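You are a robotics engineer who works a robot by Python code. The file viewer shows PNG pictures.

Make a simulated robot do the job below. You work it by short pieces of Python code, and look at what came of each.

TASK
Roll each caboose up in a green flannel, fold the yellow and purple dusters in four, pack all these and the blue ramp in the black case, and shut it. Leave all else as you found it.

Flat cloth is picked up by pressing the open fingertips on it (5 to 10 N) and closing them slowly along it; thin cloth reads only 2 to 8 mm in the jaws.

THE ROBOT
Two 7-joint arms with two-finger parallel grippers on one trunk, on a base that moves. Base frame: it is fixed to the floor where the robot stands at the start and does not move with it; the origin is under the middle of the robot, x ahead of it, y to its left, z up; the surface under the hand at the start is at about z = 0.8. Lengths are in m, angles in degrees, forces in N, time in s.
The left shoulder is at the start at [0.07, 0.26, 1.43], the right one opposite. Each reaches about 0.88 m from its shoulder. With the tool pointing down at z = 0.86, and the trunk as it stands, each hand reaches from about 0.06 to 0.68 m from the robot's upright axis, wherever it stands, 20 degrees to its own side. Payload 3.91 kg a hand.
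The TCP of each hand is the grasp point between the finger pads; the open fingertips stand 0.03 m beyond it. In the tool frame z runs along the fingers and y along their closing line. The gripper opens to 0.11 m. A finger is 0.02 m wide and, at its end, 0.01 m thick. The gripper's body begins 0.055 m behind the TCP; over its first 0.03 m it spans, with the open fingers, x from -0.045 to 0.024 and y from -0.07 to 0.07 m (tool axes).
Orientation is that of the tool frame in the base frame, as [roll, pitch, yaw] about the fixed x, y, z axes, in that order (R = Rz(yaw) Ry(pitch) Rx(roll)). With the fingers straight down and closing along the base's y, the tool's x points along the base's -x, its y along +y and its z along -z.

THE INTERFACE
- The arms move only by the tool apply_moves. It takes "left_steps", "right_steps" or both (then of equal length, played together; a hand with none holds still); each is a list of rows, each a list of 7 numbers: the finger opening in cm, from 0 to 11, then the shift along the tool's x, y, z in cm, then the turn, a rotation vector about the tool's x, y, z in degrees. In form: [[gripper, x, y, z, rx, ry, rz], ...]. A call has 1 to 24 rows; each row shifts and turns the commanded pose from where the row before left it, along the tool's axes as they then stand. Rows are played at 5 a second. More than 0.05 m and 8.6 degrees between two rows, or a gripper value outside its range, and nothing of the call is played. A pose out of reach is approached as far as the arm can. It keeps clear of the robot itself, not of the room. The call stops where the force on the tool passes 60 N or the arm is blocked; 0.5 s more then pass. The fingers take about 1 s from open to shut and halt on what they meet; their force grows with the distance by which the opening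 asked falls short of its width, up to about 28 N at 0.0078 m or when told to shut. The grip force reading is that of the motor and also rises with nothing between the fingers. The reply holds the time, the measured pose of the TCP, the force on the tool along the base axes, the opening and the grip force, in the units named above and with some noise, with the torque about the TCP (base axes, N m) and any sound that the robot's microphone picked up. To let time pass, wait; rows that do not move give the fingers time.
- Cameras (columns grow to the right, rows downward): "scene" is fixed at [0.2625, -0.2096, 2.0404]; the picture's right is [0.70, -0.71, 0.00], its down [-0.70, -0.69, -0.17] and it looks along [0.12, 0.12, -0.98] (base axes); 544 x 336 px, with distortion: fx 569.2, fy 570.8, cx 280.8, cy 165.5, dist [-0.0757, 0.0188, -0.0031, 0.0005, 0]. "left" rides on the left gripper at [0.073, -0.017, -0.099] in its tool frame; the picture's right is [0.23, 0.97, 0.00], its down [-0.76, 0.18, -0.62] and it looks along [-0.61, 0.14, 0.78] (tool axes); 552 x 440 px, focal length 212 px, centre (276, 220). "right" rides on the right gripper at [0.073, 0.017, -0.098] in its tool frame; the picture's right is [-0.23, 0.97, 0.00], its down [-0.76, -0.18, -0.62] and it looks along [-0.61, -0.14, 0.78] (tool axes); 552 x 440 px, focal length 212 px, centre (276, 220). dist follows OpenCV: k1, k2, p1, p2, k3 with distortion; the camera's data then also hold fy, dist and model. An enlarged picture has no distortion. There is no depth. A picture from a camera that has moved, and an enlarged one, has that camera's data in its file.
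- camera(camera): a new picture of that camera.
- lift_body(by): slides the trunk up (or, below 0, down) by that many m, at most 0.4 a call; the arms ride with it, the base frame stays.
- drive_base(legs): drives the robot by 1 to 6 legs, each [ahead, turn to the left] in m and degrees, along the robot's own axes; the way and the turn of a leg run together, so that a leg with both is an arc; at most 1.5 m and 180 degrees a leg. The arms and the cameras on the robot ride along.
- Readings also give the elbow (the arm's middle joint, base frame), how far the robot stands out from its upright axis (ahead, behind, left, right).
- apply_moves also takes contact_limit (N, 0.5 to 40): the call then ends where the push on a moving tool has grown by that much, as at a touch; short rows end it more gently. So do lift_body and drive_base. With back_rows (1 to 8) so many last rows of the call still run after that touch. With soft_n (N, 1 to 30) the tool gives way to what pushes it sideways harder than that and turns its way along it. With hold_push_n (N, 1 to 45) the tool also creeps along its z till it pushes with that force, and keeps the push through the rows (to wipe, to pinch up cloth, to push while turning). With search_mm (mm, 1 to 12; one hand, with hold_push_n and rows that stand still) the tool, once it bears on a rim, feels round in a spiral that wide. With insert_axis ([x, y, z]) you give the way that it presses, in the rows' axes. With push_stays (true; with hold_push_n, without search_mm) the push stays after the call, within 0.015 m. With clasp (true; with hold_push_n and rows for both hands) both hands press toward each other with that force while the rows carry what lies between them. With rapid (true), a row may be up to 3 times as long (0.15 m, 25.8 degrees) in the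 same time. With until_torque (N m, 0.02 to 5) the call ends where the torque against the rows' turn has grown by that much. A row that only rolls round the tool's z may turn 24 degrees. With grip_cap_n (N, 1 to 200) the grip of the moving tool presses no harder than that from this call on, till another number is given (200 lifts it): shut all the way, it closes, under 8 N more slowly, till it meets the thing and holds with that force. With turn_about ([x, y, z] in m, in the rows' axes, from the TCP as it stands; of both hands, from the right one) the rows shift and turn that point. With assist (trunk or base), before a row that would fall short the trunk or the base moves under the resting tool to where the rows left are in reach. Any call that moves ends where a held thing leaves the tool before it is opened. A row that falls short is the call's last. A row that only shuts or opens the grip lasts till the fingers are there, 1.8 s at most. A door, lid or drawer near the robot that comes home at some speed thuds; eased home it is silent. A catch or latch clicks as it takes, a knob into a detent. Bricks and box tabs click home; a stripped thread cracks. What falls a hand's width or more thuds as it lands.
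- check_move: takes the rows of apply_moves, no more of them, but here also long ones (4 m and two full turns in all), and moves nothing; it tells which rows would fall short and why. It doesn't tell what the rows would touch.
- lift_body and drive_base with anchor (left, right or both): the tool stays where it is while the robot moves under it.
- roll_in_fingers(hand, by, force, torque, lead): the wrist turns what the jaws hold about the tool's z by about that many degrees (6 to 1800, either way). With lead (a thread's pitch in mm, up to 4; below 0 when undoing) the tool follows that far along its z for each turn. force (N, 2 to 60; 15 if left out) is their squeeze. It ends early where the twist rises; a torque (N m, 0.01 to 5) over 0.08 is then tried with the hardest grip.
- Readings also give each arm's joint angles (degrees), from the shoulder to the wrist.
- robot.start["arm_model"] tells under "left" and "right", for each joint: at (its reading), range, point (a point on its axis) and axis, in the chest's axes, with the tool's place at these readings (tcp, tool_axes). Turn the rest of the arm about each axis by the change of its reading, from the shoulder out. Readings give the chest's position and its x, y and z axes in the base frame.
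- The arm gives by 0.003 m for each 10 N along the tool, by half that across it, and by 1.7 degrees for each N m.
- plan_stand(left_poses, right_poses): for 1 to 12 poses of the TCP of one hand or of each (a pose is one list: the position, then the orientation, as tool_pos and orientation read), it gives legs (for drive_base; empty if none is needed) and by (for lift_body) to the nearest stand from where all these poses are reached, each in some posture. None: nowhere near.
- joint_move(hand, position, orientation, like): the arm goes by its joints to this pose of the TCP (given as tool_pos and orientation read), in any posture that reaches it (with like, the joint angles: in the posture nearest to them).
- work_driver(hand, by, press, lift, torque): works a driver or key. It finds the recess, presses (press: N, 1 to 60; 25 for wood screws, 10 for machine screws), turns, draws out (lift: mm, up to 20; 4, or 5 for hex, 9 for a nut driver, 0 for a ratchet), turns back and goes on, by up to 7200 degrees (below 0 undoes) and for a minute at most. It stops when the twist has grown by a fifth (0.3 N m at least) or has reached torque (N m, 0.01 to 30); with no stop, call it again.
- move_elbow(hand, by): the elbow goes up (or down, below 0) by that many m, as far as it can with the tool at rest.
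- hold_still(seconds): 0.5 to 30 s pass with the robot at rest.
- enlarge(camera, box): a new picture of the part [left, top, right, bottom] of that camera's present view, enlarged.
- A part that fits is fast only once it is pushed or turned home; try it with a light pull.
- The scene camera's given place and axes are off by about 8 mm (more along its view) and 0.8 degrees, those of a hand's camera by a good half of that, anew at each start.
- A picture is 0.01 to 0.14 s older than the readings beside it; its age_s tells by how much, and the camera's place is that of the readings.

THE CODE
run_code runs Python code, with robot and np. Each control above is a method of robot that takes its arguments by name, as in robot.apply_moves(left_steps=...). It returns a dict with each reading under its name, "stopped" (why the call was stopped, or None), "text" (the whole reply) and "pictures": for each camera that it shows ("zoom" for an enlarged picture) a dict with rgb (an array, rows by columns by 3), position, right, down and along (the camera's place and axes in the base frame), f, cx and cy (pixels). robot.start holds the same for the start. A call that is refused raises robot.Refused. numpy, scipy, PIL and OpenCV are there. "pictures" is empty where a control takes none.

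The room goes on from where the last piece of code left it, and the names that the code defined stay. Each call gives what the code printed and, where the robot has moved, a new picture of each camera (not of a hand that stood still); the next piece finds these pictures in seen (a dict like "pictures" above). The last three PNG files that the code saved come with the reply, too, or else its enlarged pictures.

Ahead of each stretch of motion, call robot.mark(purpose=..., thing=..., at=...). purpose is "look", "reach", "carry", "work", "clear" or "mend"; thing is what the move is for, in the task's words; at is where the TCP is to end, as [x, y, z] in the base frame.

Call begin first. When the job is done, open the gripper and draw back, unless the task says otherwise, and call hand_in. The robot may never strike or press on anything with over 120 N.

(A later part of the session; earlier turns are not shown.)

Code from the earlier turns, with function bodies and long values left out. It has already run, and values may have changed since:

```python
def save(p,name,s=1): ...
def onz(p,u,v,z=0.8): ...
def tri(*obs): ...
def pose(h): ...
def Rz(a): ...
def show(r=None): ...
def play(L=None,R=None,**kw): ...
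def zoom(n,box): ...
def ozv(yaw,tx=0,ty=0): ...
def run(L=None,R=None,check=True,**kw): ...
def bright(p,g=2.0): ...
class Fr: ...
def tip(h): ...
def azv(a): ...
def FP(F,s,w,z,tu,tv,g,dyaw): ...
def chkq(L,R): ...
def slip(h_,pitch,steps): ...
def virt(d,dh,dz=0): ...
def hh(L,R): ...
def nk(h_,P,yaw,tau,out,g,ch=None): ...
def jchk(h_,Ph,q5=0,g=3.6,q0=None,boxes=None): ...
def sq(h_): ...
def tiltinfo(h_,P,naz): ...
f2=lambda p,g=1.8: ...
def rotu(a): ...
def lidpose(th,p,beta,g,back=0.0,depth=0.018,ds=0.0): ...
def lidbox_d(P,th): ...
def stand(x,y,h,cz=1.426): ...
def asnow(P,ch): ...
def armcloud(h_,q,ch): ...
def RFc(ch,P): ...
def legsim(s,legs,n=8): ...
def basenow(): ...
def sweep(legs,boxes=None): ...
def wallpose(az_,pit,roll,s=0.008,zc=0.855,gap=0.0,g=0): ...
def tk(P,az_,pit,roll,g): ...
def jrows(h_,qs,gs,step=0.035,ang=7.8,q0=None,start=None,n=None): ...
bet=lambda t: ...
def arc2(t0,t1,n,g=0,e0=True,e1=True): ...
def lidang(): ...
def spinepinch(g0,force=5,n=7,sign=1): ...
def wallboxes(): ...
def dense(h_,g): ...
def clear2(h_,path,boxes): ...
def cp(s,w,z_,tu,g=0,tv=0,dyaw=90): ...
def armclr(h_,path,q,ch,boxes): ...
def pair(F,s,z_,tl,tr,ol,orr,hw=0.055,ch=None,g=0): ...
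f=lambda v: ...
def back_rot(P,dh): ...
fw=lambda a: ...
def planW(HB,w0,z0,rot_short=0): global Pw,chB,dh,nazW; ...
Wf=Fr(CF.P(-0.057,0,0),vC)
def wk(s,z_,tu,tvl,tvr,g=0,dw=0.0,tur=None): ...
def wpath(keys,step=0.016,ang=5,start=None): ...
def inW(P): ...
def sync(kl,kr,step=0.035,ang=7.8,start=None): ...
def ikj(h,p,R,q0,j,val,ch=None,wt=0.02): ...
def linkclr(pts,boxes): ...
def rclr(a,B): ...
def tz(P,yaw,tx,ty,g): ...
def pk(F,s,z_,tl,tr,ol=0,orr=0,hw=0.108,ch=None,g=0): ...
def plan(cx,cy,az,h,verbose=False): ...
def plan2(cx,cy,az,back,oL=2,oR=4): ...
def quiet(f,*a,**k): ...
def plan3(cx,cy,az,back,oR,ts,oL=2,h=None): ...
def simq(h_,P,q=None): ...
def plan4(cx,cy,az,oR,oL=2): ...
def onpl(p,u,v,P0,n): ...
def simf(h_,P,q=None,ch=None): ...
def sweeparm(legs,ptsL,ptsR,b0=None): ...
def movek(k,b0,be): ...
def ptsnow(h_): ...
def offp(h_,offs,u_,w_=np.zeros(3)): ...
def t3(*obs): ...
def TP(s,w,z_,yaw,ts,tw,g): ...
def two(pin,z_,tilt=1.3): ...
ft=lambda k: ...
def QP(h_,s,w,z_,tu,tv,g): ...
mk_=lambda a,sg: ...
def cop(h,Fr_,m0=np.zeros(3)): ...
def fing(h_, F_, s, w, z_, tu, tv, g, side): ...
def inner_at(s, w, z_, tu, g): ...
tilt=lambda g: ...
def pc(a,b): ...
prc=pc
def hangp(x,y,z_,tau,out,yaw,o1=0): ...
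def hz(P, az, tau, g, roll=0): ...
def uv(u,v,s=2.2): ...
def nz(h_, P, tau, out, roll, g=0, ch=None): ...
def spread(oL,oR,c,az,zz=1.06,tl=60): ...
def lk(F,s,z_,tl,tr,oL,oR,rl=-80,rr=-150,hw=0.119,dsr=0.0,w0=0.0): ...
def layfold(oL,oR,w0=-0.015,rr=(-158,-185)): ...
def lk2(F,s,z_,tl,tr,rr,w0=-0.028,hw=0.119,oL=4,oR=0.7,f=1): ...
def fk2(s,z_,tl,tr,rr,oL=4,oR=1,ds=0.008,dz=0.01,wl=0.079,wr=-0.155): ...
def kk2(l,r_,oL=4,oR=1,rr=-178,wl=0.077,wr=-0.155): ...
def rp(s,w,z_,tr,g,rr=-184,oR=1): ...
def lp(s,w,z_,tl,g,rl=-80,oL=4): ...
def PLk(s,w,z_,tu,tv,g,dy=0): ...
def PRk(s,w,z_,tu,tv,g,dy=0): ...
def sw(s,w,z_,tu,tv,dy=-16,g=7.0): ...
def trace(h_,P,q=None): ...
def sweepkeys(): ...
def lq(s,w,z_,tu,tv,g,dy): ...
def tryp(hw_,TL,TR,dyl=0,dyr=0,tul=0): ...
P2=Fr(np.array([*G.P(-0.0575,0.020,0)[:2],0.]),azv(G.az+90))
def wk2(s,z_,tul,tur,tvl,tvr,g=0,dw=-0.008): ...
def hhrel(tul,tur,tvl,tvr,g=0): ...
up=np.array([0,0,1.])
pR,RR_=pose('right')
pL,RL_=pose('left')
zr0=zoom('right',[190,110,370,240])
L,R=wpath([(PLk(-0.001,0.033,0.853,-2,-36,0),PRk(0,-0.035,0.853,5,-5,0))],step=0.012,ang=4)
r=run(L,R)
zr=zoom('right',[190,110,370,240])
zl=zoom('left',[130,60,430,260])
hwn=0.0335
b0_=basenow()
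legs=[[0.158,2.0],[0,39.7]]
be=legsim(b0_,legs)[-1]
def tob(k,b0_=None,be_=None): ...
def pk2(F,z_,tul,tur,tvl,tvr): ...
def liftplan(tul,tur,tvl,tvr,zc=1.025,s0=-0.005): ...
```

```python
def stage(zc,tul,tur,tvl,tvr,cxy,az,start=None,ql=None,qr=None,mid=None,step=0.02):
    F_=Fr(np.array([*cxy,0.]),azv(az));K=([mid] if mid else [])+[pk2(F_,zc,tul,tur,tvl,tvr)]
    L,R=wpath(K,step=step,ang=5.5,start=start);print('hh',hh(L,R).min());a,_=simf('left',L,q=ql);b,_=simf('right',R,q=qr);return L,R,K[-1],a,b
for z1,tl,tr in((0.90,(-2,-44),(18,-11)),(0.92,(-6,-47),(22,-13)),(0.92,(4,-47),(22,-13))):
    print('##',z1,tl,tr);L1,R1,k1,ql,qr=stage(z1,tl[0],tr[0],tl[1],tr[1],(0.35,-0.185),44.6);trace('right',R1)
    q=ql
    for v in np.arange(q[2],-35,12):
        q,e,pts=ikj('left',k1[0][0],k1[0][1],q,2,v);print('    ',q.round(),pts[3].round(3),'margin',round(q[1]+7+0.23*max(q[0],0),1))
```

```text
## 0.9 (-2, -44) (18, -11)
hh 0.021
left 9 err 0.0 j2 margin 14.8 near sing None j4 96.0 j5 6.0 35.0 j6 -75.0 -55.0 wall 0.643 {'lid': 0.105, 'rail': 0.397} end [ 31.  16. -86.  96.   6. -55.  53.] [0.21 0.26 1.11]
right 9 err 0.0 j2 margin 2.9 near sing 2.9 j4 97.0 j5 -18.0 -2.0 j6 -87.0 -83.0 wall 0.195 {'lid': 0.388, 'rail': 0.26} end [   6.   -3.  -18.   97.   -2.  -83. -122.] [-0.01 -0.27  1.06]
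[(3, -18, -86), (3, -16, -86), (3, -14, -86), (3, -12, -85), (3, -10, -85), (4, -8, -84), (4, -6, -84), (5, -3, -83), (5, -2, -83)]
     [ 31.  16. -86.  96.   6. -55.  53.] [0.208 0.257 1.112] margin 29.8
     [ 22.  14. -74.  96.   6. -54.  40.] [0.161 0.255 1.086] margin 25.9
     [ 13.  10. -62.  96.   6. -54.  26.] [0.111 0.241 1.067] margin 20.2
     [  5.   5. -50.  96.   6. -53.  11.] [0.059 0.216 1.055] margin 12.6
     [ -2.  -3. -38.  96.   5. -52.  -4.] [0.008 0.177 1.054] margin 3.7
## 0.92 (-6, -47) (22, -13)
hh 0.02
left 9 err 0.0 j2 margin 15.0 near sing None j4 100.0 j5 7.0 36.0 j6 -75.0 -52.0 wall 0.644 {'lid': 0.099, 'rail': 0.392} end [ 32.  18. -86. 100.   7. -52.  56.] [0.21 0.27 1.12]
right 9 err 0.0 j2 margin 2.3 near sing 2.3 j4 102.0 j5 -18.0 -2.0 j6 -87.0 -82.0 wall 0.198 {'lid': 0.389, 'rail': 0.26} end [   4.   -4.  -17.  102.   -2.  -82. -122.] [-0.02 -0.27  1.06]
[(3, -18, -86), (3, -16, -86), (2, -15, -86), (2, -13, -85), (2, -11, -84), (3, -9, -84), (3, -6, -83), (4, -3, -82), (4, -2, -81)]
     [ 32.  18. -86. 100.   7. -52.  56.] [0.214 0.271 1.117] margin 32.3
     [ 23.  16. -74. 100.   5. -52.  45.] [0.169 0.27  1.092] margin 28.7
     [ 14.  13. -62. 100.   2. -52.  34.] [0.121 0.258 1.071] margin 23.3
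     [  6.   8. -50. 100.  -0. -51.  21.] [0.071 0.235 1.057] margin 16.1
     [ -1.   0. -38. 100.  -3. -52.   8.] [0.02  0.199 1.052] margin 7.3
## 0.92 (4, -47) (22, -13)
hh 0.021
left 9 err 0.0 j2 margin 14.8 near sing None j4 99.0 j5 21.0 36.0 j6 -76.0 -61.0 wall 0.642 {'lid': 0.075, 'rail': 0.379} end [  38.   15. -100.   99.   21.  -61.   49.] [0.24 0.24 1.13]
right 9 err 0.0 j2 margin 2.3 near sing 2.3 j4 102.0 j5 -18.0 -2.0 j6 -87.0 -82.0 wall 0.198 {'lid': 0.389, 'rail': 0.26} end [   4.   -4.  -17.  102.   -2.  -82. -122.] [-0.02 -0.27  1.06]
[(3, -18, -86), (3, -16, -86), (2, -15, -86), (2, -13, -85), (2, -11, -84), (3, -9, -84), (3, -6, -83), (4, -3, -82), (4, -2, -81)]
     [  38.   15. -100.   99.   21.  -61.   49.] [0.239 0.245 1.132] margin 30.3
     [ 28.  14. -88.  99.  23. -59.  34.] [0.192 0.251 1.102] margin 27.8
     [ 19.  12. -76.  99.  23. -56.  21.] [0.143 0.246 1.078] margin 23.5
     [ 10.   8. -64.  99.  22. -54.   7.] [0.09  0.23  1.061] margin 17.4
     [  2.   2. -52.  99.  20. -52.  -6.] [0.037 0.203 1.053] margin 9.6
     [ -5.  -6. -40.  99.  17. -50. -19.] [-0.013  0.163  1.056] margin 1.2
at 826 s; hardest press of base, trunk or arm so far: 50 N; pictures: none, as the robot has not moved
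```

```python
hwn=0.034
L1,R1,k1,ql,qr=stage(0.90,-2,16,-47,-10,(0.352,-0.195),44.6);trace('right',R1);print(chkq(L1,R1))
ql2=ikj('left',k1[0][0],k1[0][1],ql,2,-54)[0];print(ql2.round())
for zc,tl,tr in((1.01,(-2,-60),(32,-19)),(1.01,(-8,-58),(35,-16)),(1.0,(-5,-54),(33,-14))):
    print('##',zc,tl,tr);L2,R2,k2,ql3,qr3=stage(zc,tl[0],tr[0],tl[1],tr[1],(0.36,-0.19),44.6,start=k1,ql=ql2,qr=qr);trace('right',R2,qr);print(chkq(L1[::2]+L2,R1[::2]+R2)[:120])
```

```text
hh 0.024
left 9 err 0.0 j2 margin 14.7 near sing None j4 95.0 j5 13.0 36.0 j6 -75.0 -53.0 wall 0.642 {'lid': 0.095, 'rail': 0.402} end [ 33.  15. -92.  95.  13. -53.  53.] [0.22 0.25 1.12]
right 9 err 0.0 j2 margin 2.9 near sing 2.9 j4 96.0 j5 -18.0 -3.0 j6 -87.0 -86.0 wall 0.196 {'lid': 0.388, 'rail': 0.259} end [   8.   -4.  -16.   96.   -3.  -86. -123.] [ 0.   -0.27  1.06]
[(3, -18, -86), (3, -16, -86), (3, -14, -86), (3, -13, -86), (3, -11, -86), (4, -9, -86), (4, -6, -86), (5, -4, -85), (5, -3, -85)]
every row is in reach
[  7.   6. -54.  95.   9. -49.  14.]
## 1.01 (-2, -60) (32, -19)
hh 0.033
left 7 err 0.0 j2 margin 14.6 near sing None j4 111.0 j5 10.0 16.0 j6 -49.0 -49.0 wall 0.695 {'lid': 0.246, 'rail': 0.397} end [  6.   9. -55. 111.  16. -49.   8.] [0.07 0.24 1.06]
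right 7 err 0.0 j2 margin 2.4 near sing 2.4 j4 116.0 j5 -3.0 -3.0 j6 -86.0 -84.0 wall 0.197 {'lid': 0.445, 'rail': 0.292} end [   3.   -5.  -15.  116.   -3.  -84. -123.] [-0.03 -0.26  1.06]
[(5, -3, -85), (4, -3, -85), (4, -3, -85), (3, -3, -85), (3, -2, -84), (3, -2, -84), (2, -2, -83)]
every row is in reach
## 1.01 (-8, -58) (35, -16)
hh 0.035
left 7 err 0.0 j2 margin 14.5 near sing None j4 112.0 j5 4.0 9.0 j6 -51.0 -49.0 wall 0.695 {'lid': 0.24, 'rail': 0.385} end [  6.   9. -50. 112.   4. -51.  20.] [0.07 0.24 1.06]
right 7 err 0.001 j2 margin -8.1 near sing -8.1 j4 115.0 j5 -5.0 43.0 j6 -86.0 -84.0 wall 0.2 {'lid': 0.439, 'rail': 0.292} end [   4.  -16.  -13.  115.   41.  -84. -172.] [-0.01 -0.19  1.07]
[(4, -3, -85), (2, -4, -85), (0, -5, -85), (-2, -1, -84), (-5, 29, -84), (-7, 42, -84), (-8, 41, -84)]
every row is in reach
## 1.0 (-5, -54) (33, -14)
hh 0.035
left 7 err 0.0 j2 margin 14.5 near sing None j4 111.0 j5 6.0 9.0 j6 -56.0 -50.0 wall 0.695 {'lid': 0.239, 'rail': 0.381} end [  7.   8. -51. 111.   6. -56.  16.] [0.07 0.23 1.06]
right 7 err 0.0007 j2 margin -6.7 near sing -6.7 j4 113.0 j5 -6.0 45.0 j6 -86.0 -86.0 wall 0.2 {'lid': 0.433, 'rail': 0.292} end [   5.  -15.  -14.  113.   42.  -86. -172.] [-0.01 -0.2   1.07]
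[(4, -3, -85), (2, -4, -85), (0, -5, -85), (-2, 10, -85), (-4, 45, -85), (-6, 43, -86), (-7, 41, -86)]
every row is in reach
at 826 s; hardest press of base, trunk or arm so far: 50 N; pictures: scene
```

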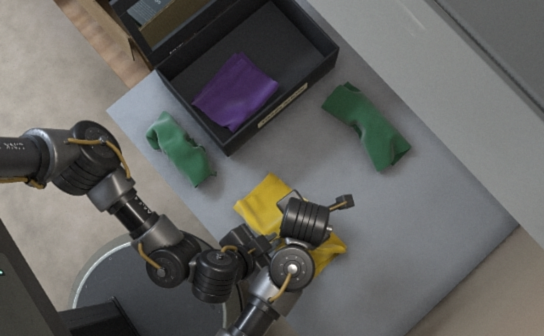

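```python
import inspect
for c in ('scene','left','right'):
    p=robot.camera(camera=c)['pictures'][c]
    from PIL import Image
    im=Image.fromarray(p['rgb']);im=im.resize((im.width*2,im.height*2),Image.LANCZOS);im.save(f'now_{c}.png')
```

```text
at 826 s; hardest press of base, trunk or arm so far: 50 N; pictures: now_scene.png, now_left.png, now_right.png
```

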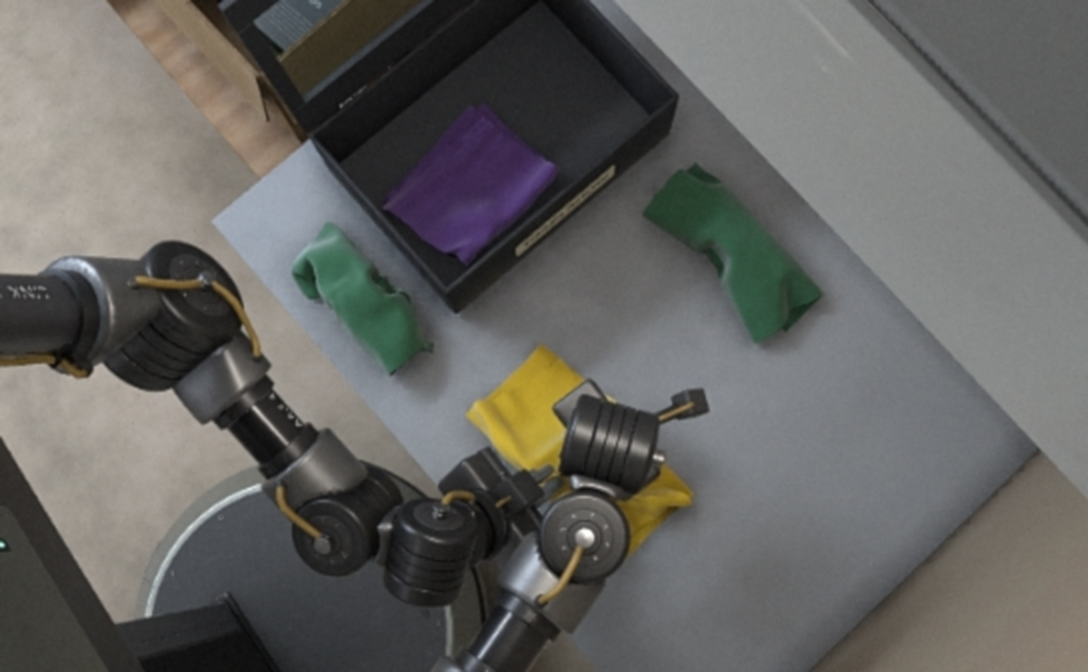

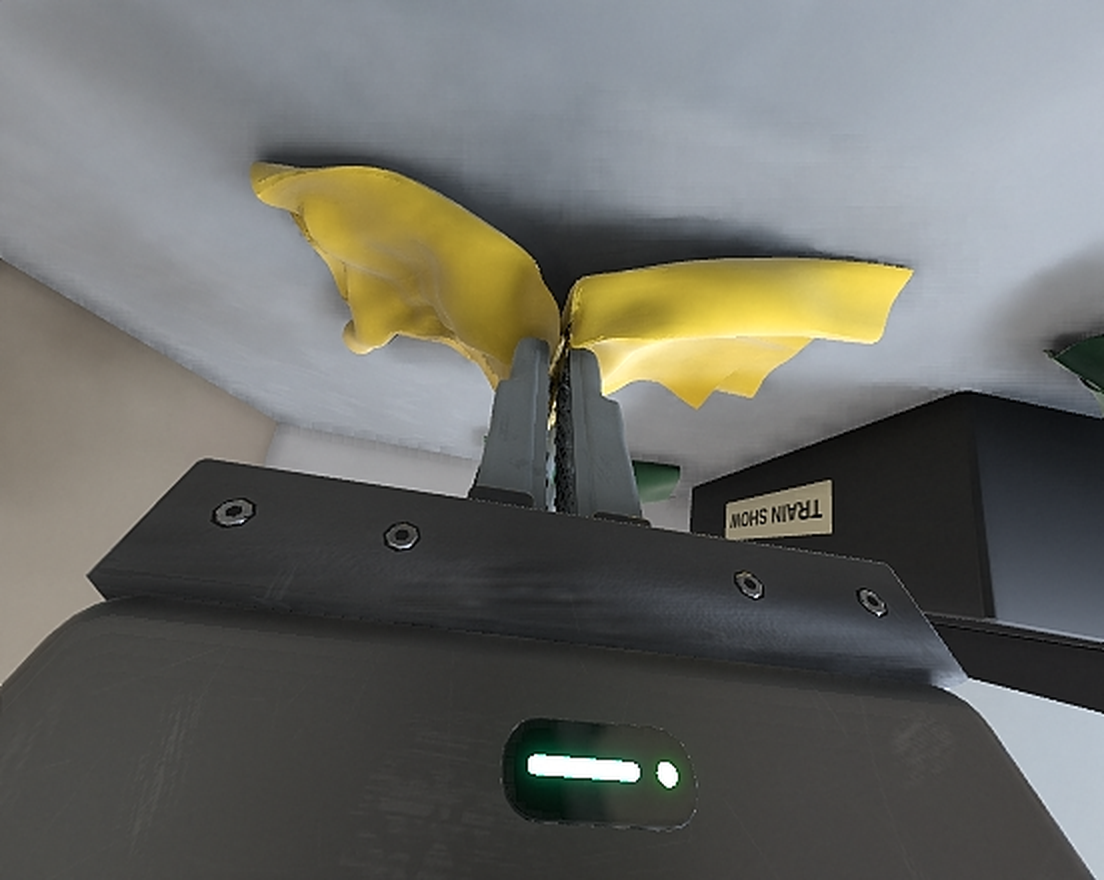

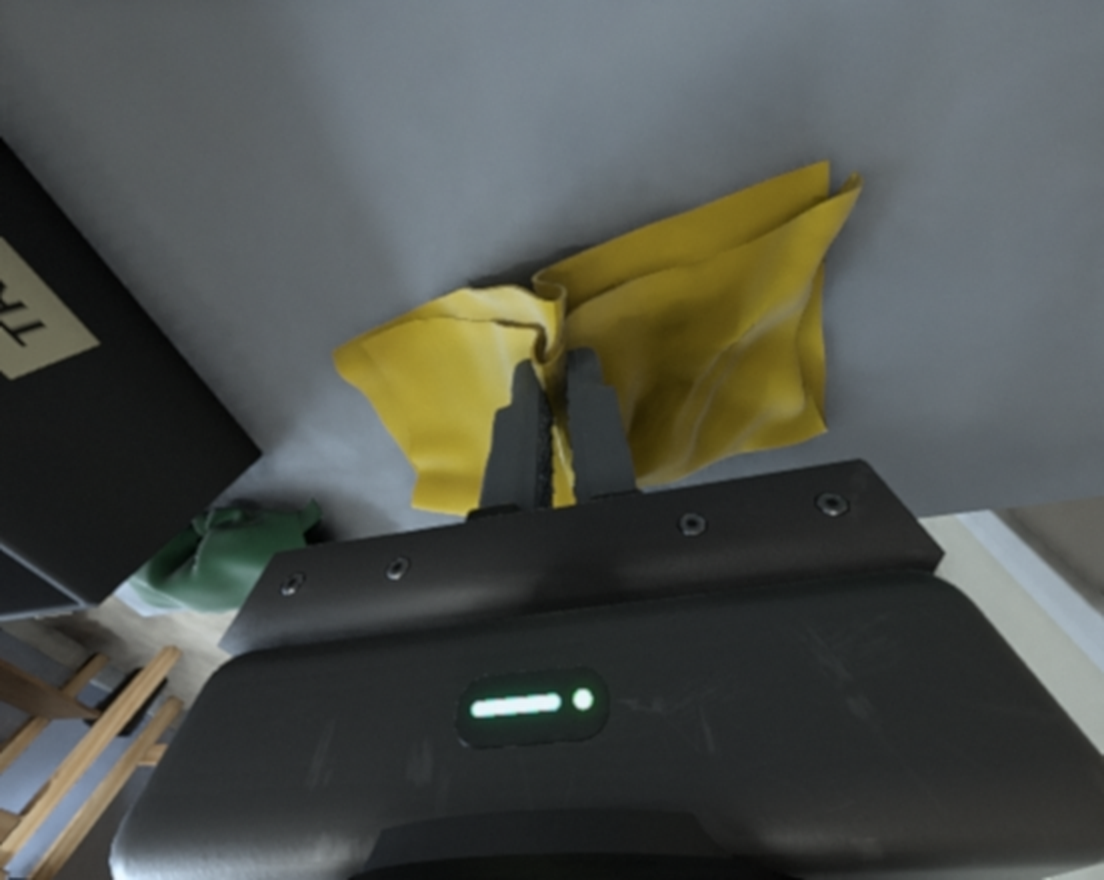

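```python
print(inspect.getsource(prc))
import linecache
ks=[k for k in linecache.cache.keys() if 'code' in k]
print(ks[-5:])
show()
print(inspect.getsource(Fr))
```

```text
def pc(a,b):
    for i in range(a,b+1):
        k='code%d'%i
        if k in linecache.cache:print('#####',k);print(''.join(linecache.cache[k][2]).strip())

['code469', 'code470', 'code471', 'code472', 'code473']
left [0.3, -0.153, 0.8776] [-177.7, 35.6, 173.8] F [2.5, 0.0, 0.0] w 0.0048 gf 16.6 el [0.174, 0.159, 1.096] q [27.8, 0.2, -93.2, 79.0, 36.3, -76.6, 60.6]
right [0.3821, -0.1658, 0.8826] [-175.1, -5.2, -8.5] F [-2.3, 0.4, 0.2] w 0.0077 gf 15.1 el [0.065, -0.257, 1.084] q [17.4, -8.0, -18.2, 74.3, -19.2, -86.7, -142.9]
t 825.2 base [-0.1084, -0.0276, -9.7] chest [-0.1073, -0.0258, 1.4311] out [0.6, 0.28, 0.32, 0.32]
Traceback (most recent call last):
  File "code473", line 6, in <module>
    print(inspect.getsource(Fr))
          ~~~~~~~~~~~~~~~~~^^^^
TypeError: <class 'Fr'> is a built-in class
at 826 s; hardest press of base, trunk or arm so far: 50 N; pictures: none, as the robot has not moved
```

```python
prc(462,471)
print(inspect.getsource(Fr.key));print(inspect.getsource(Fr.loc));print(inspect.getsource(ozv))
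```

```text
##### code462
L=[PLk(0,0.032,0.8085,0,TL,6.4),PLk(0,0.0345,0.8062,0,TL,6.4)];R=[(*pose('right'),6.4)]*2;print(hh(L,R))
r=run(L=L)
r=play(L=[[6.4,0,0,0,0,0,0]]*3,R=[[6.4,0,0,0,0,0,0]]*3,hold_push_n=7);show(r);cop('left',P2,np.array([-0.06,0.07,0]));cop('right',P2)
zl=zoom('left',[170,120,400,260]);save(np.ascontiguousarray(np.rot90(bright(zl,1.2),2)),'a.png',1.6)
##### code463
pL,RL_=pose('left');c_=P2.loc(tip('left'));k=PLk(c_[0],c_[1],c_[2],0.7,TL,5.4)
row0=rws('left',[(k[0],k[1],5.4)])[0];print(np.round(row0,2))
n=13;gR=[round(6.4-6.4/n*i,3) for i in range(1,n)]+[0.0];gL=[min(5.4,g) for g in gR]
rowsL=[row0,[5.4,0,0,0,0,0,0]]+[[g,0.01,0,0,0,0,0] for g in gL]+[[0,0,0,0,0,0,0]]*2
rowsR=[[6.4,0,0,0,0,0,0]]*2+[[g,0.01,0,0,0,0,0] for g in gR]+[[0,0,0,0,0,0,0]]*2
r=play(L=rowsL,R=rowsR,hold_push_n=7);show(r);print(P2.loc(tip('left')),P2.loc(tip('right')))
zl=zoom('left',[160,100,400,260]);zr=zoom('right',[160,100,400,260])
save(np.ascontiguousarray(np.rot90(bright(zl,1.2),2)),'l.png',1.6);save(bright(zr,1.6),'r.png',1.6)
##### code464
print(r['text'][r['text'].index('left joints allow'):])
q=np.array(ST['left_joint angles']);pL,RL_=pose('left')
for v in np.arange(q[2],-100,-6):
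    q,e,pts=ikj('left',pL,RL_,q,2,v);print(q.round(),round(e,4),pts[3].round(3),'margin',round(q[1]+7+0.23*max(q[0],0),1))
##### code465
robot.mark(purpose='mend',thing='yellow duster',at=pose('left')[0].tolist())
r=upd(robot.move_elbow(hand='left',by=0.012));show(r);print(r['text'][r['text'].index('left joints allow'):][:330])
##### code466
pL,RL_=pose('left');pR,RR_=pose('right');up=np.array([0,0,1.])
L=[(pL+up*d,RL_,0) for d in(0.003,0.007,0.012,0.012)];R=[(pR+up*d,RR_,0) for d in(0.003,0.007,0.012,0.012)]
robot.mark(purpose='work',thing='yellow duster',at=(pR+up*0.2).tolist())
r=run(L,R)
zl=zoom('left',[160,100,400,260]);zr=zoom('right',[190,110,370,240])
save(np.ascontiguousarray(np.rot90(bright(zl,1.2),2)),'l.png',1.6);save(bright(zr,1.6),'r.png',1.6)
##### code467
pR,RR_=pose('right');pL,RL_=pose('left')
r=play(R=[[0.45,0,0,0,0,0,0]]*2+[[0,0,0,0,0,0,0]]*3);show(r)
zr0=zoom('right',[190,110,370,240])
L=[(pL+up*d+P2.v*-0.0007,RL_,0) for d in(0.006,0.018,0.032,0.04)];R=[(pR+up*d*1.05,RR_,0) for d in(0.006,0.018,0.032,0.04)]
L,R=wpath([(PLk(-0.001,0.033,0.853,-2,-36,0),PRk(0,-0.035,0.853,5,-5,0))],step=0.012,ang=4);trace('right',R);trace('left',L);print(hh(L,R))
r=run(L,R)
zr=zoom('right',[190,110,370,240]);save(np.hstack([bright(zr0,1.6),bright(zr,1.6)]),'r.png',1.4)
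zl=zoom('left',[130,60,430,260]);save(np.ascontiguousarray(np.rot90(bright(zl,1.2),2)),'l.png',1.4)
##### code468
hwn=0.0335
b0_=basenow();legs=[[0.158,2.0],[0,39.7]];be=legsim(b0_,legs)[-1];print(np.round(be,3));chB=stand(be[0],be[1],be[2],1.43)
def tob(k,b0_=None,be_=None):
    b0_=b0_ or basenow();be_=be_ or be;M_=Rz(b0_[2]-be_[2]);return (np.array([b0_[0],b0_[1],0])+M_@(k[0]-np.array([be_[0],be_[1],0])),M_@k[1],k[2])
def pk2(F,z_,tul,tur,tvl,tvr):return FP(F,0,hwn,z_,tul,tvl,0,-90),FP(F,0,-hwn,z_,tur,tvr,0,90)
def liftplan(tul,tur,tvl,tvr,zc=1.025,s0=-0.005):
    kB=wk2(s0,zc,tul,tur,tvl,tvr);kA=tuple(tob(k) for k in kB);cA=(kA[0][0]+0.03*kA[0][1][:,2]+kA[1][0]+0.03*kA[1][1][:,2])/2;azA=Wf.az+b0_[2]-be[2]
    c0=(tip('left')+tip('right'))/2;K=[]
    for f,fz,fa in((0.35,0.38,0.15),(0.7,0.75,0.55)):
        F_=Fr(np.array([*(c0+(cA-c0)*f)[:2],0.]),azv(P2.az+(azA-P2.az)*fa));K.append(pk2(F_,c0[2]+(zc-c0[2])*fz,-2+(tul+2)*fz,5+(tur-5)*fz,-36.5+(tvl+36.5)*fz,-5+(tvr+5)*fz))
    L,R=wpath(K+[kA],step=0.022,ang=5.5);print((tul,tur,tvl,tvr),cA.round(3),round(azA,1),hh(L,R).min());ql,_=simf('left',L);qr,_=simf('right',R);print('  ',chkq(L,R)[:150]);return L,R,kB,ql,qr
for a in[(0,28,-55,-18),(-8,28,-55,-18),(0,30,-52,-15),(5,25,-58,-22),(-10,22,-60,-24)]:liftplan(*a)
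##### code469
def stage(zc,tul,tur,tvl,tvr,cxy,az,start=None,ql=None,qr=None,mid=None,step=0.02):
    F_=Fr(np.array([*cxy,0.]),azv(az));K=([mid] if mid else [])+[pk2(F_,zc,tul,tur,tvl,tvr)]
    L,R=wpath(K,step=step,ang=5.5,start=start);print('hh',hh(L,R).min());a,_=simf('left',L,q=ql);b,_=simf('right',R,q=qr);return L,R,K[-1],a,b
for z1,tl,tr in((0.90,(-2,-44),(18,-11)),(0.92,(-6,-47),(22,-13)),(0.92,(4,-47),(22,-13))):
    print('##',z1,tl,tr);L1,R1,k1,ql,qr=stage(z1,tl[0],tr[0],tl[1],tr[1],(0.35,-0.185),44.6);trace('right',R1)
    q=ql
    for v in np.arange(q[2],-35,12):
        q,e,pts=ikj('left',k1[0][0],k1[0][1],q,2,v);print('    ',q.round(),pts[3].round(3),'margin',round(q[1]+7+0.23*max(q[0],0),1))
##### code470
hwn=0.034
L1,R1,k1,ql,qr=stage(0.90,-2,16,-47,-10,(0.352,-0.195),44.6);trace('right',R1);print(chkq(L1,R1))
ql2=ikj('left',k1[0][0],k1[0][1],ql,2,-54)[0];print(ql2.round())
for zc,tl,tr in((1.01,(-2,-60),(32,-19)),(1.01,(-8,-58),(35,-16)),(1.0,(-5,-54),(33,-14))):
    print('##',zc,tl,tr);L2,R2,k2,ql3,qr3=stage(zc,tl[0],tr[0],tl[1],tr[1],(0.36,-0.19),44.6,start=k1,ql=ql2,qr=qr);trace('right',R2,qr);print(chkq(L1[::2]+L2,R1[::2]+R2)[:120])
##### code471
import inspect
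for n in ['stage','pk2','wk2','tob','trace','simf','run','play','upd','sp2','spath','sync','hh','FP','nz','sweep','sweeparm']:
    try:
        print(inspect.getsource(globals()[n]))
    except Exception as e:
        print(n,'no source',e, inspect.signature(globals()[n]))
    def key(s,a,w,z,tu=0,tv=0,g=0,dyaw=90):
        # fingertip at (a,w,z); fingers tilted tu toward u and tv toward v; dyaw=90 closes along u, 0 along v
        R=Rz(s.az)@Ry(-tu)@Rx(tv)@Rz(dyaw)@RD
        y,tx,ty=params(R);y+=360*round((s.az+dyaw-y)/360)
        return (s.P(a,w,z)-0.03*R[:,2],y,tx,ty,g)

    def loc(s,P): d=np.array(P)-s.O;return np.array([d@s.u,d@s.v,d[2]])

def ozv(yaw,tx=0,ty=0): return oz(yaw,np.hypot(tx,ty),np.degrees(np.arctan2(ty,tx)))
at 826 s; hardest press of base, trunk or arm so far: 50 N; pictures: none, as the robot has not moved
```

```python
hwn=0.034
c0=(tip('left')+tip('right'))/2;print(c0,P2.az)
for f,tvl_m,tvl in((0.35,-42.5,-49),(0.35,-43,-50)):
    Fm=Fr(np.array([*(c0[:2]+f*(np.array([0.352,-0.195])-c0[:2])),0.]),azv(82.3+f*0.8*(44.6-82.3)))
    mid=pk2(Fm,0.853+0.047*f*1.3,-2,5+11*f,tvl_m,-5-5*f)
    L1,R1,k1,ql,qr=stage(0.90,-2,16,tvl,-10,(0.352,-0.195),44.6,mid=mid);trace('right',R1);trace('left',L1);print(hh(L1,R1));print(chkq(L1,R1))
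```

```text
[ 0.3512 -0.1599  0.853 ] 82.3
hh 0.028
left 9 err 0.0 j2 margin 14.7 near sing None j4 94.0 j5 18.0 40.0 j6 -76.0 -52.0 wall 0.641 {'lid': 0.077, 'rail': 0.381} end [  37.   15. -100.   94.   18.  -52.   57.] [0.24 0.25 1.13]
right 9 err 0.0 j2 margin 1.6 near sing 1.6 j4 96.0 j5 -19.0 -4.0 j6 -88.0 -86.0 wall 0.196 {'lid': 0.39, 'rail': 0.257} end [   8.   -4.  -16.   96.   -4.  -86. -123.] [ 0.   -0.27  1.06]
[(3, -18, -87), (2, -17, -88), (2, -16, -88), (2, -14, -88), (2, -12, -87), (3, -10, -87), (3, -7, -86), (4, -5, -86), (5, -3, -85)]
[(15, 37, -75), (17, 38, -74), (19, 39, -72), (21, 36, -68), (23, 33, -65), (25, 28, -61), (27, 24, -58), (30, 20, -53), (30, 18, -51)]
[0.028 0.031 0.034 0.034 0.035 0.036 0.037 0.038 0.038]
every row is in reach
hh 0.028
left 9 err 0.0 j2 margin 14.7 near sing None j4 94.0 j5 21.0 41.0 j6 -76.0 -51.0 wall 0.64 {'lid': 0.073, 'rail': 0.376} end [  38.   15. -103.   94.   21.  -51.   57.] [0.24 0.24 1.13]
right 9 err 0.0 j2 margin 1.6 near sing 1.6 j4 96.0 j5 -19.0 -4.0 j6 -88.0 -86.0 wall 0.196 {'lid': 0.39, 'rail': 0.257} end [   8.   -4.  -16.   96.   -4.  -86. -123.] [ 0.   -0.27  1.06]
[(3, -18, -87), (2, -17, -88), (2, -16, -88), (2, -14, -88), (2, -12, -87), (3, -10, -87), (3, -7, -86), (4, -5, -86), (5, -3, -85)]
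[(15, 37, -75), (17, 39, -74), (18, 40, -72), (21, 38, -68), (23, 34, -65), (25, 30, -61), (27, 26, -57), (30, 22, -53), (30, 20, -51)]
[0.028 0.032 0.035 0.035 0.036 0.037 0.038 0.039 0.04 ]
every row is in reach
at 826 s; hardest press of base, trunk or arm so far: 50 N; pictures: scene
```

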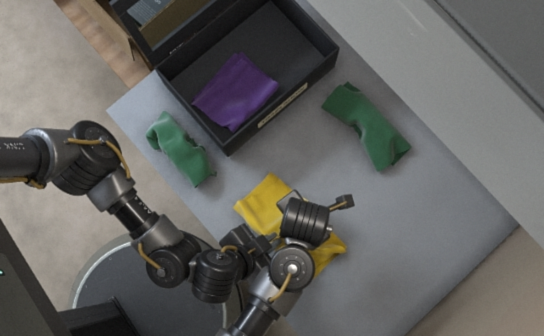

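```python
def mk(f,fa,z_,tul,tur,tvl,tvr,cend=(0.352,-0.195)):
    Fm=Fr(np.array([*(c0[:2]+f*(np.array(cend)-c0[:2])),0.]),azv(82.3+fa*(44.6-82.3)));return pk2(Fm,z_,tul,tur,tvl,tvr)
for m,e in (((0.35,0.3,0.872,-2,6,-45,-10),(0.90,-2,16,-50,-12)),((0.4,0.4,0.872,-2,6,-45,-9),(0.91,-2,17,-51,-13)),((0.3,0.3,0.868,-2,5,-44,-9),(0.905,-2,16,-50,-13))):
    L1,R1,k1,ql,qr=stage(*e,(0.352,-0.195),44.6,mid=mk(*m));trace('right',R1);print(hh(L1,R1))
```

```text
hh 0.027
left 9 err 0.0 j2 margin 14.7 near sing None j4 94.0 j5 21.0 44.0 j6 -76.0 -51.0 wall 0.64 {'lid': 0.068, 'rail': 0.37} end [  40.   14. -104.   94.   21.  -51.   59.] [0.25 0.24 1.14]
right 9 err 0.0 j2 margin 3.3 near sing 3.3 j4 96.0 j5 -18.0 -1.0 j6 -87.0 -84.0 wall 0.182 {'lid': 0.387, 'rail': 0.259} end [   8.   -1.  -21.   96.   -1.  -84. -121.] [-0.   -0.29  1.06]
[(3, -18, -86), (4, -16, -86), (5, -13, -86), (6, -11, -86), (6, -9, -86), (6, -7, -85), (7, -5, -85), (7, -2, -84), (7, -1, -84)]
[0.027 0.03  0.032 0.032 0.032 0.033 0.034 0.036 0.036]
hh 0.027
left 9 err 0.0 j2 margin 14.8 near sing None j4 95.0 j5 23.0 40.0 j6 -75.0 -52.0 wall 0.642 {'lid': 0.068, 'rail': 0.371} end [  39.   15. -104.   95.   23.  -52.   57.] [0.25 0.25 1.14]
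right 9 err 0.0 j2 margin 3.3 near sing 3.3 j4 99.0 j5 -18.0 -1.0 j6 -87.0 -85.0 wall 0.178 {'lid': 0.386, 'rail': 0.259} end [   8.   -1.  -21.   99.   -1.  -85. -120.] [-0.   -0.29  1.06]
[(3, -18, -86), (4, -15, -87), (5, -13, -87), (6, -11, -87), (6, -9, -86), (6, -7, -86), (7, -4, -85), (8, -2, -84), (8, -1, -84)]
[0.027 0.03  0.033 0.034 0.034 0.034 0.035 0.035 0.036]
hh 0.028
left 9 err 0.0 j2 margin 14.7 near sing None j4 95.0 j5 21.0 42.0 j6 -75.0 -52.0 wall 0.641 {'lid': 0.069, 'rail': 0.373} end [  39.   15. -103.   95.   21.  -52.   58.] [0.24 0.24 1.14]
right 9 err 0.0 j2 margin 3.4 near sing 3.4 j4 97.0 j5 -18.0 -0.0 j6 -87.0 -85.0 wall 0.175 {'lid': 0.386, 'rail': 0.259} end [   8.   -0.  -23.   97.   -0.  -85. -119.] [-0.   -0.3   1.06]
[(3, -17, -86), (4, -15, -86), (6, -13, -87), (6, -11, -86), (6, -9, -86), (7, -6, -85), (7, -4, -85), (8, -1, -84), (9, 0, -84)]
[0.028 0.03  0.033 0.033 0.032 0.032 0.033 0.034 0.034]
at 826 s; hardest press of base, trunk or arm so far: 50 N; pictures: none, as the robot has not moved
```

```python
L1,R1,k1,ql,qr=stage(0.905,-2,16,-50,-13,(0.352,-0.195),44.6,mid=mk(0.3,0.3,0.868,-2,5,-44,-9))
robot.mark(purpose='work',thing='yellow duster',at=k1[1][0].tolist())
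r=run(L1,R1)
print(tip('left'),tip('right'),np.linalg.norm(tip('left')-tip('right')))
```

```text
hh 0.028
left 9 err 0.0 j2 margin 14.7 near sing None j4 95.0 j5 21.0 42.0 j6 -75.0 -52.0 wall 0.641 {'lid': 0.069, 'rail': 0.373} end [  39.   15. -103.   95.   21.  -52.   58.] [0.24 0.24 1.14]
right 9 err 0.0 j2 margin 3.4 near sing 3.4 j4 97.0 j5 -18.0 -0.0 j6 -87.0 -85.0 wall 0.175 {'lid': 0.386, 'rail': 0.259} end [   8.   -0.  -23.   97.   -0.  -85. -119.] [-0.   -0.3   1.06]
left 9 rows; err 0.0 elbow [0.18 0.16 1.1 ] [0.24 0.24 1.14] j5pt y -0.06 j5 21.0 42.0 j6 -75.0 end q [  39.   15. -103.   95.   21.  -52.   58.]
right 9 rows; err 0.0 elbow [-0.   -0.3   1.06] [ 0.06 -0.26  1.08] j5pt y -0.24 j5 -18.0 -0.0 j6 -87.0 end q [   8.   -0.  -23.   97.   -0.  -85. -119.]
check: every row is in reach
  !! hardest press of base, trunk or arm so far: 50 N
  !! stops so far: 3
left [0.3124, -0.1536, 0.924] [-176.6, 50.2, 137.3] F [1.3, -0.2, -0.1] w 0.0048 gf 17.2 el [0.249, 0.244, 1.139] q [40.0, 14.7, -104.4, 95.0, 21.5, -52.2, 58.8]
right [0.3656, -0.2208, 0.9328] [-163.6, -12.3, -48.7] F [-1.0, 1.2, 0.6] w 0.0046 gf 5.3 el [0.0, -0.293, 1.06] q [8.1, -0.6, -21.5, 97.4, -2.6, -84.9, -118.6]
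t 827.7 base [-0.1084, -0.0276, -9.7] chest [-0.1071, -0.0258, 1.4305] out [0.53, 0.28, 0.39, 0.32]
[ 0.3281 -0.1705  0.9048] [ 0.376  -0.2198  0.9047] 0.06874683340089581
at 828 s; hardest press of base, trunk or arm so far: 50 N; pictures: scene, right, left
```

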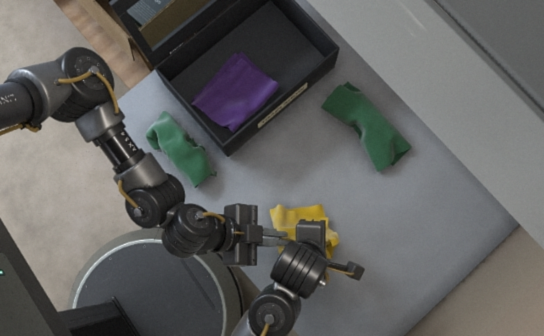

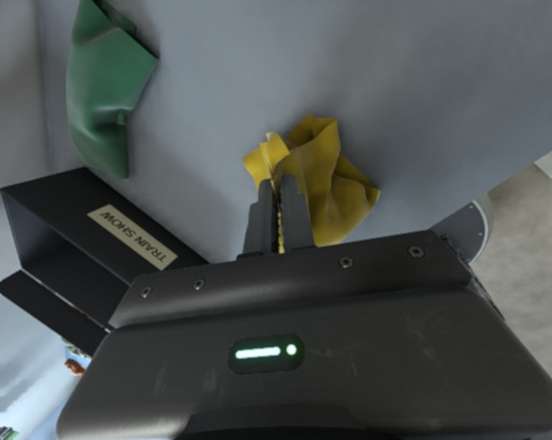

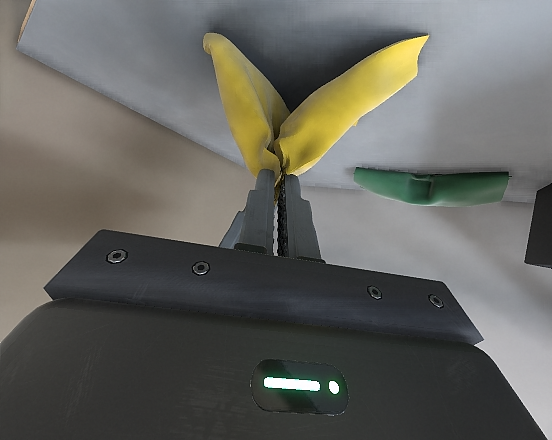

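```python
zr=zoom('right',[210,100,400,260]);save(bright(zr,1.7),'r.png',1.6)
zl=zoom('left',[170,20,450,240]);save(np.ascontiguousarray(np.rot90(bright(zl,1.2),2)),'l.png',1.6)
z=zoom('scene',[240,170,380,290]);save(bright(z,1.3),'s.png',1.6)
```

```text
at 828 s; hardest press of base, trunk or arm so far: 50 N; pictures: r.png, l.png, s.png
```

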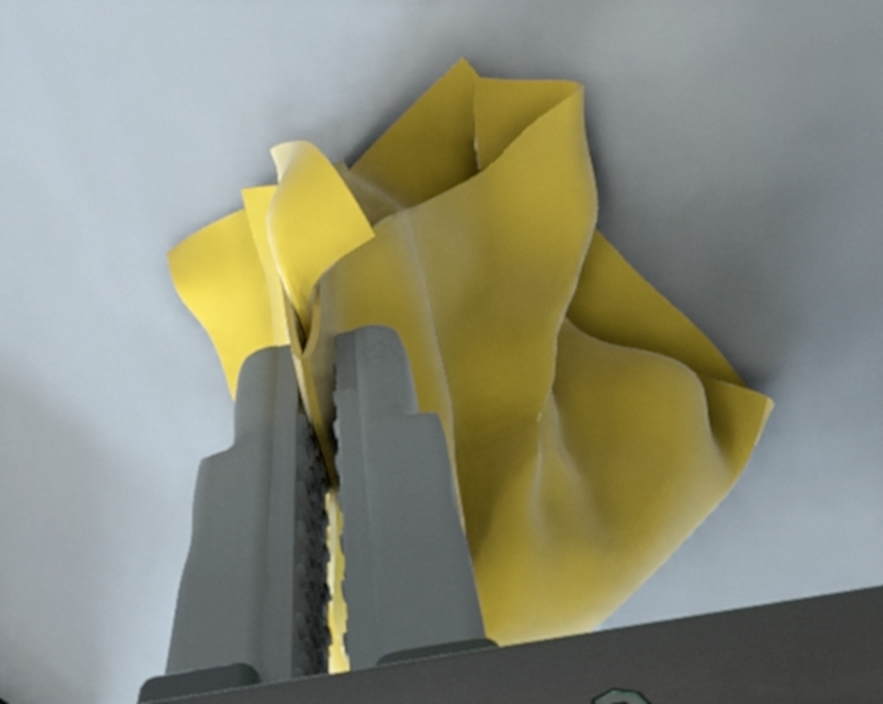

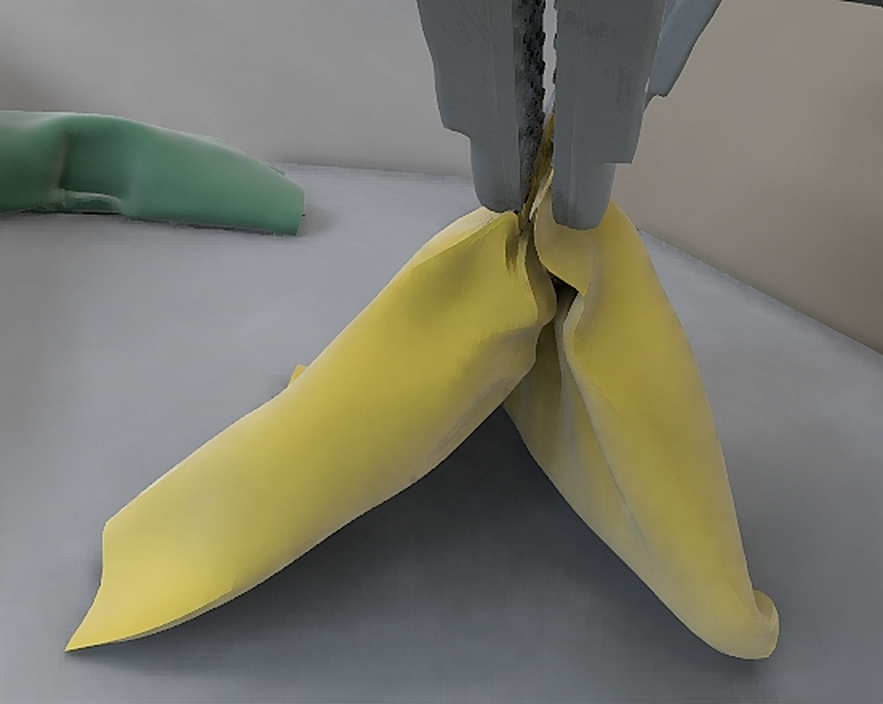

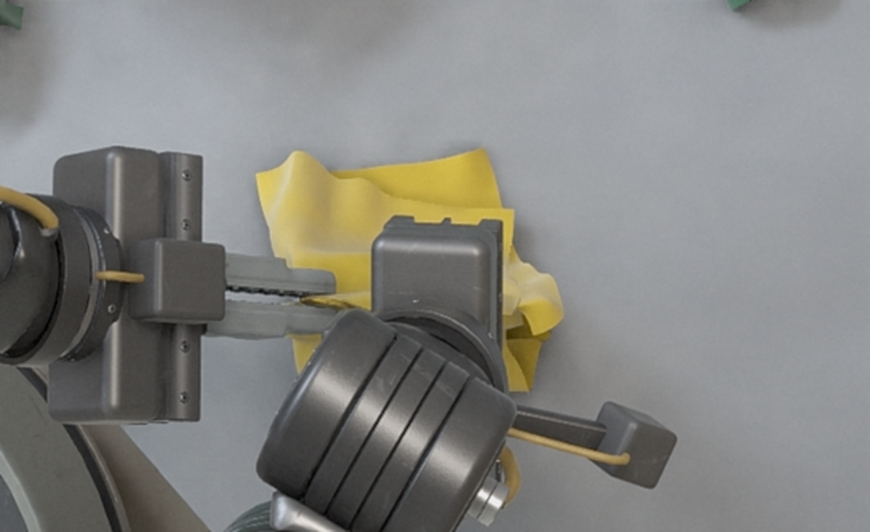

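```python
zr2=zoom('right',[245,115,325,205]);save(bright(zr2,1.6),'r.png',1.8)
zl2=zoom('left',[235,95,335,200]);save(np.ascontiguousarray(np.rot90(bright(zl2,1.4),2)),'l.png',1.8)
print(zr['rgb'].shape,z['rgb'].shape)
for nm,a,b in(('T+',(243,188),(512,210)),('B+',(168,257),(485,150)),('flap',(272,147),(562,290)),('flap2',(375,235),(535,335)),('B-',(463,58),(528,390))):
    try:print(nm,tri(zr,np.array(a)/1.6,z,np.array(b)/1.6))
    except Exception as e:print(e);break
```

```text
(440, 552, 3) (333, 544, 3)
too many values to unpack (expected 3)
at 828 s; hardest press of base, trunk or arm so far: 50 N; pictures: r.png, l.png
```

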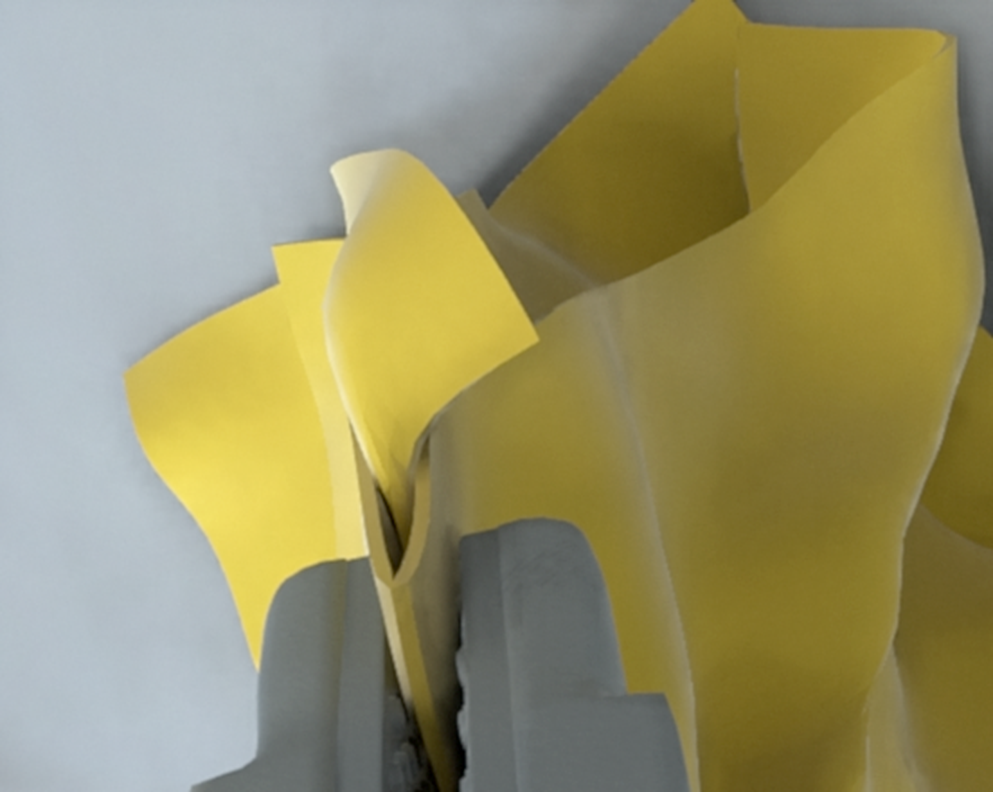

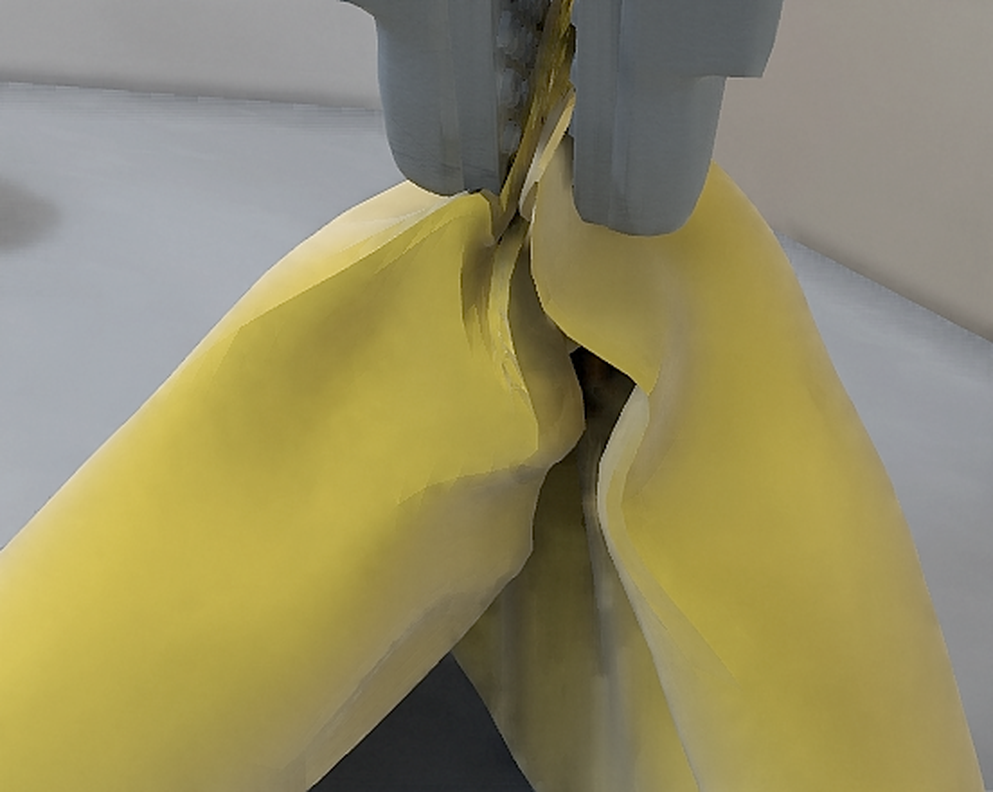

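```python
Fc=Fr(np.array([0.352,-0.195,0.]),azv(44.6))
for nm,a,b in(('T+',(243,188),(512,210)),('B+',(168,257),(485,150)),('flap',(272,147),(550,272)),('flap2',(375,235),(535,335)),('B-',(463,58),(528,390))):
    X,e=tri((zr,a[0]/1.6,a[1]/1.6),(z,b[0]/1.6,b[1]/1.6));print(nm,Fc.loc(X).round(3),e)
print(Fc.loc(tip('left')),Fc.loc(tip('right')))
for nm,b in(('B+',(485,150)),('F+',(257,175)),('B-',(528,390))):print(nm,Fc.loc(onz(z,b[0]/1.6,b[1]/1.6,0.801)).round(3))
for nm,a in(('B+',(168,257)),('B-',(463,58)),('F-',(772,402)),('T-',(583,85))):print(nm,Fc.loc(onz(zr,a[0]/1.6,a[1]/1.6,0.801)).round(3))
z2=zoom('scene',[295,200,355,260]);save(bright(z2,1.3),'s.png',1.6)
```

```text
T+ [ 0.05  -0.059  0.811] [0.0002, 0.0002]
B+ [ 0.079 -0.045  0.808] [0.0007, 0.0007]
flap [ 0.016 -0.07   0.87 ] [0.0, 0.0]
flap2 [-0.015 -0.059  0.915] [0.0, 0.0]
B- [-0.032 -0.068  0.888] [0.0118, 0.0118]
[0.0002 0.0342 0.9048] [-0.0003 -0.0345  0.9047]
B+ [ 0.08  -0.046  0.801]
F+ [0.067 0.065 0.801]
B- [-0.036 -0.066  0.801]
B+ [ 0.082 -0.044  0.801]
B- [-0.009 -0.076  0.801]
F- [-0.074  0.017  0.801]
T- [-0.035 -0.065  0.801]
at 828 s; hardest press of base, trunk or arm so far: 50 N; pictures: s.png
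```

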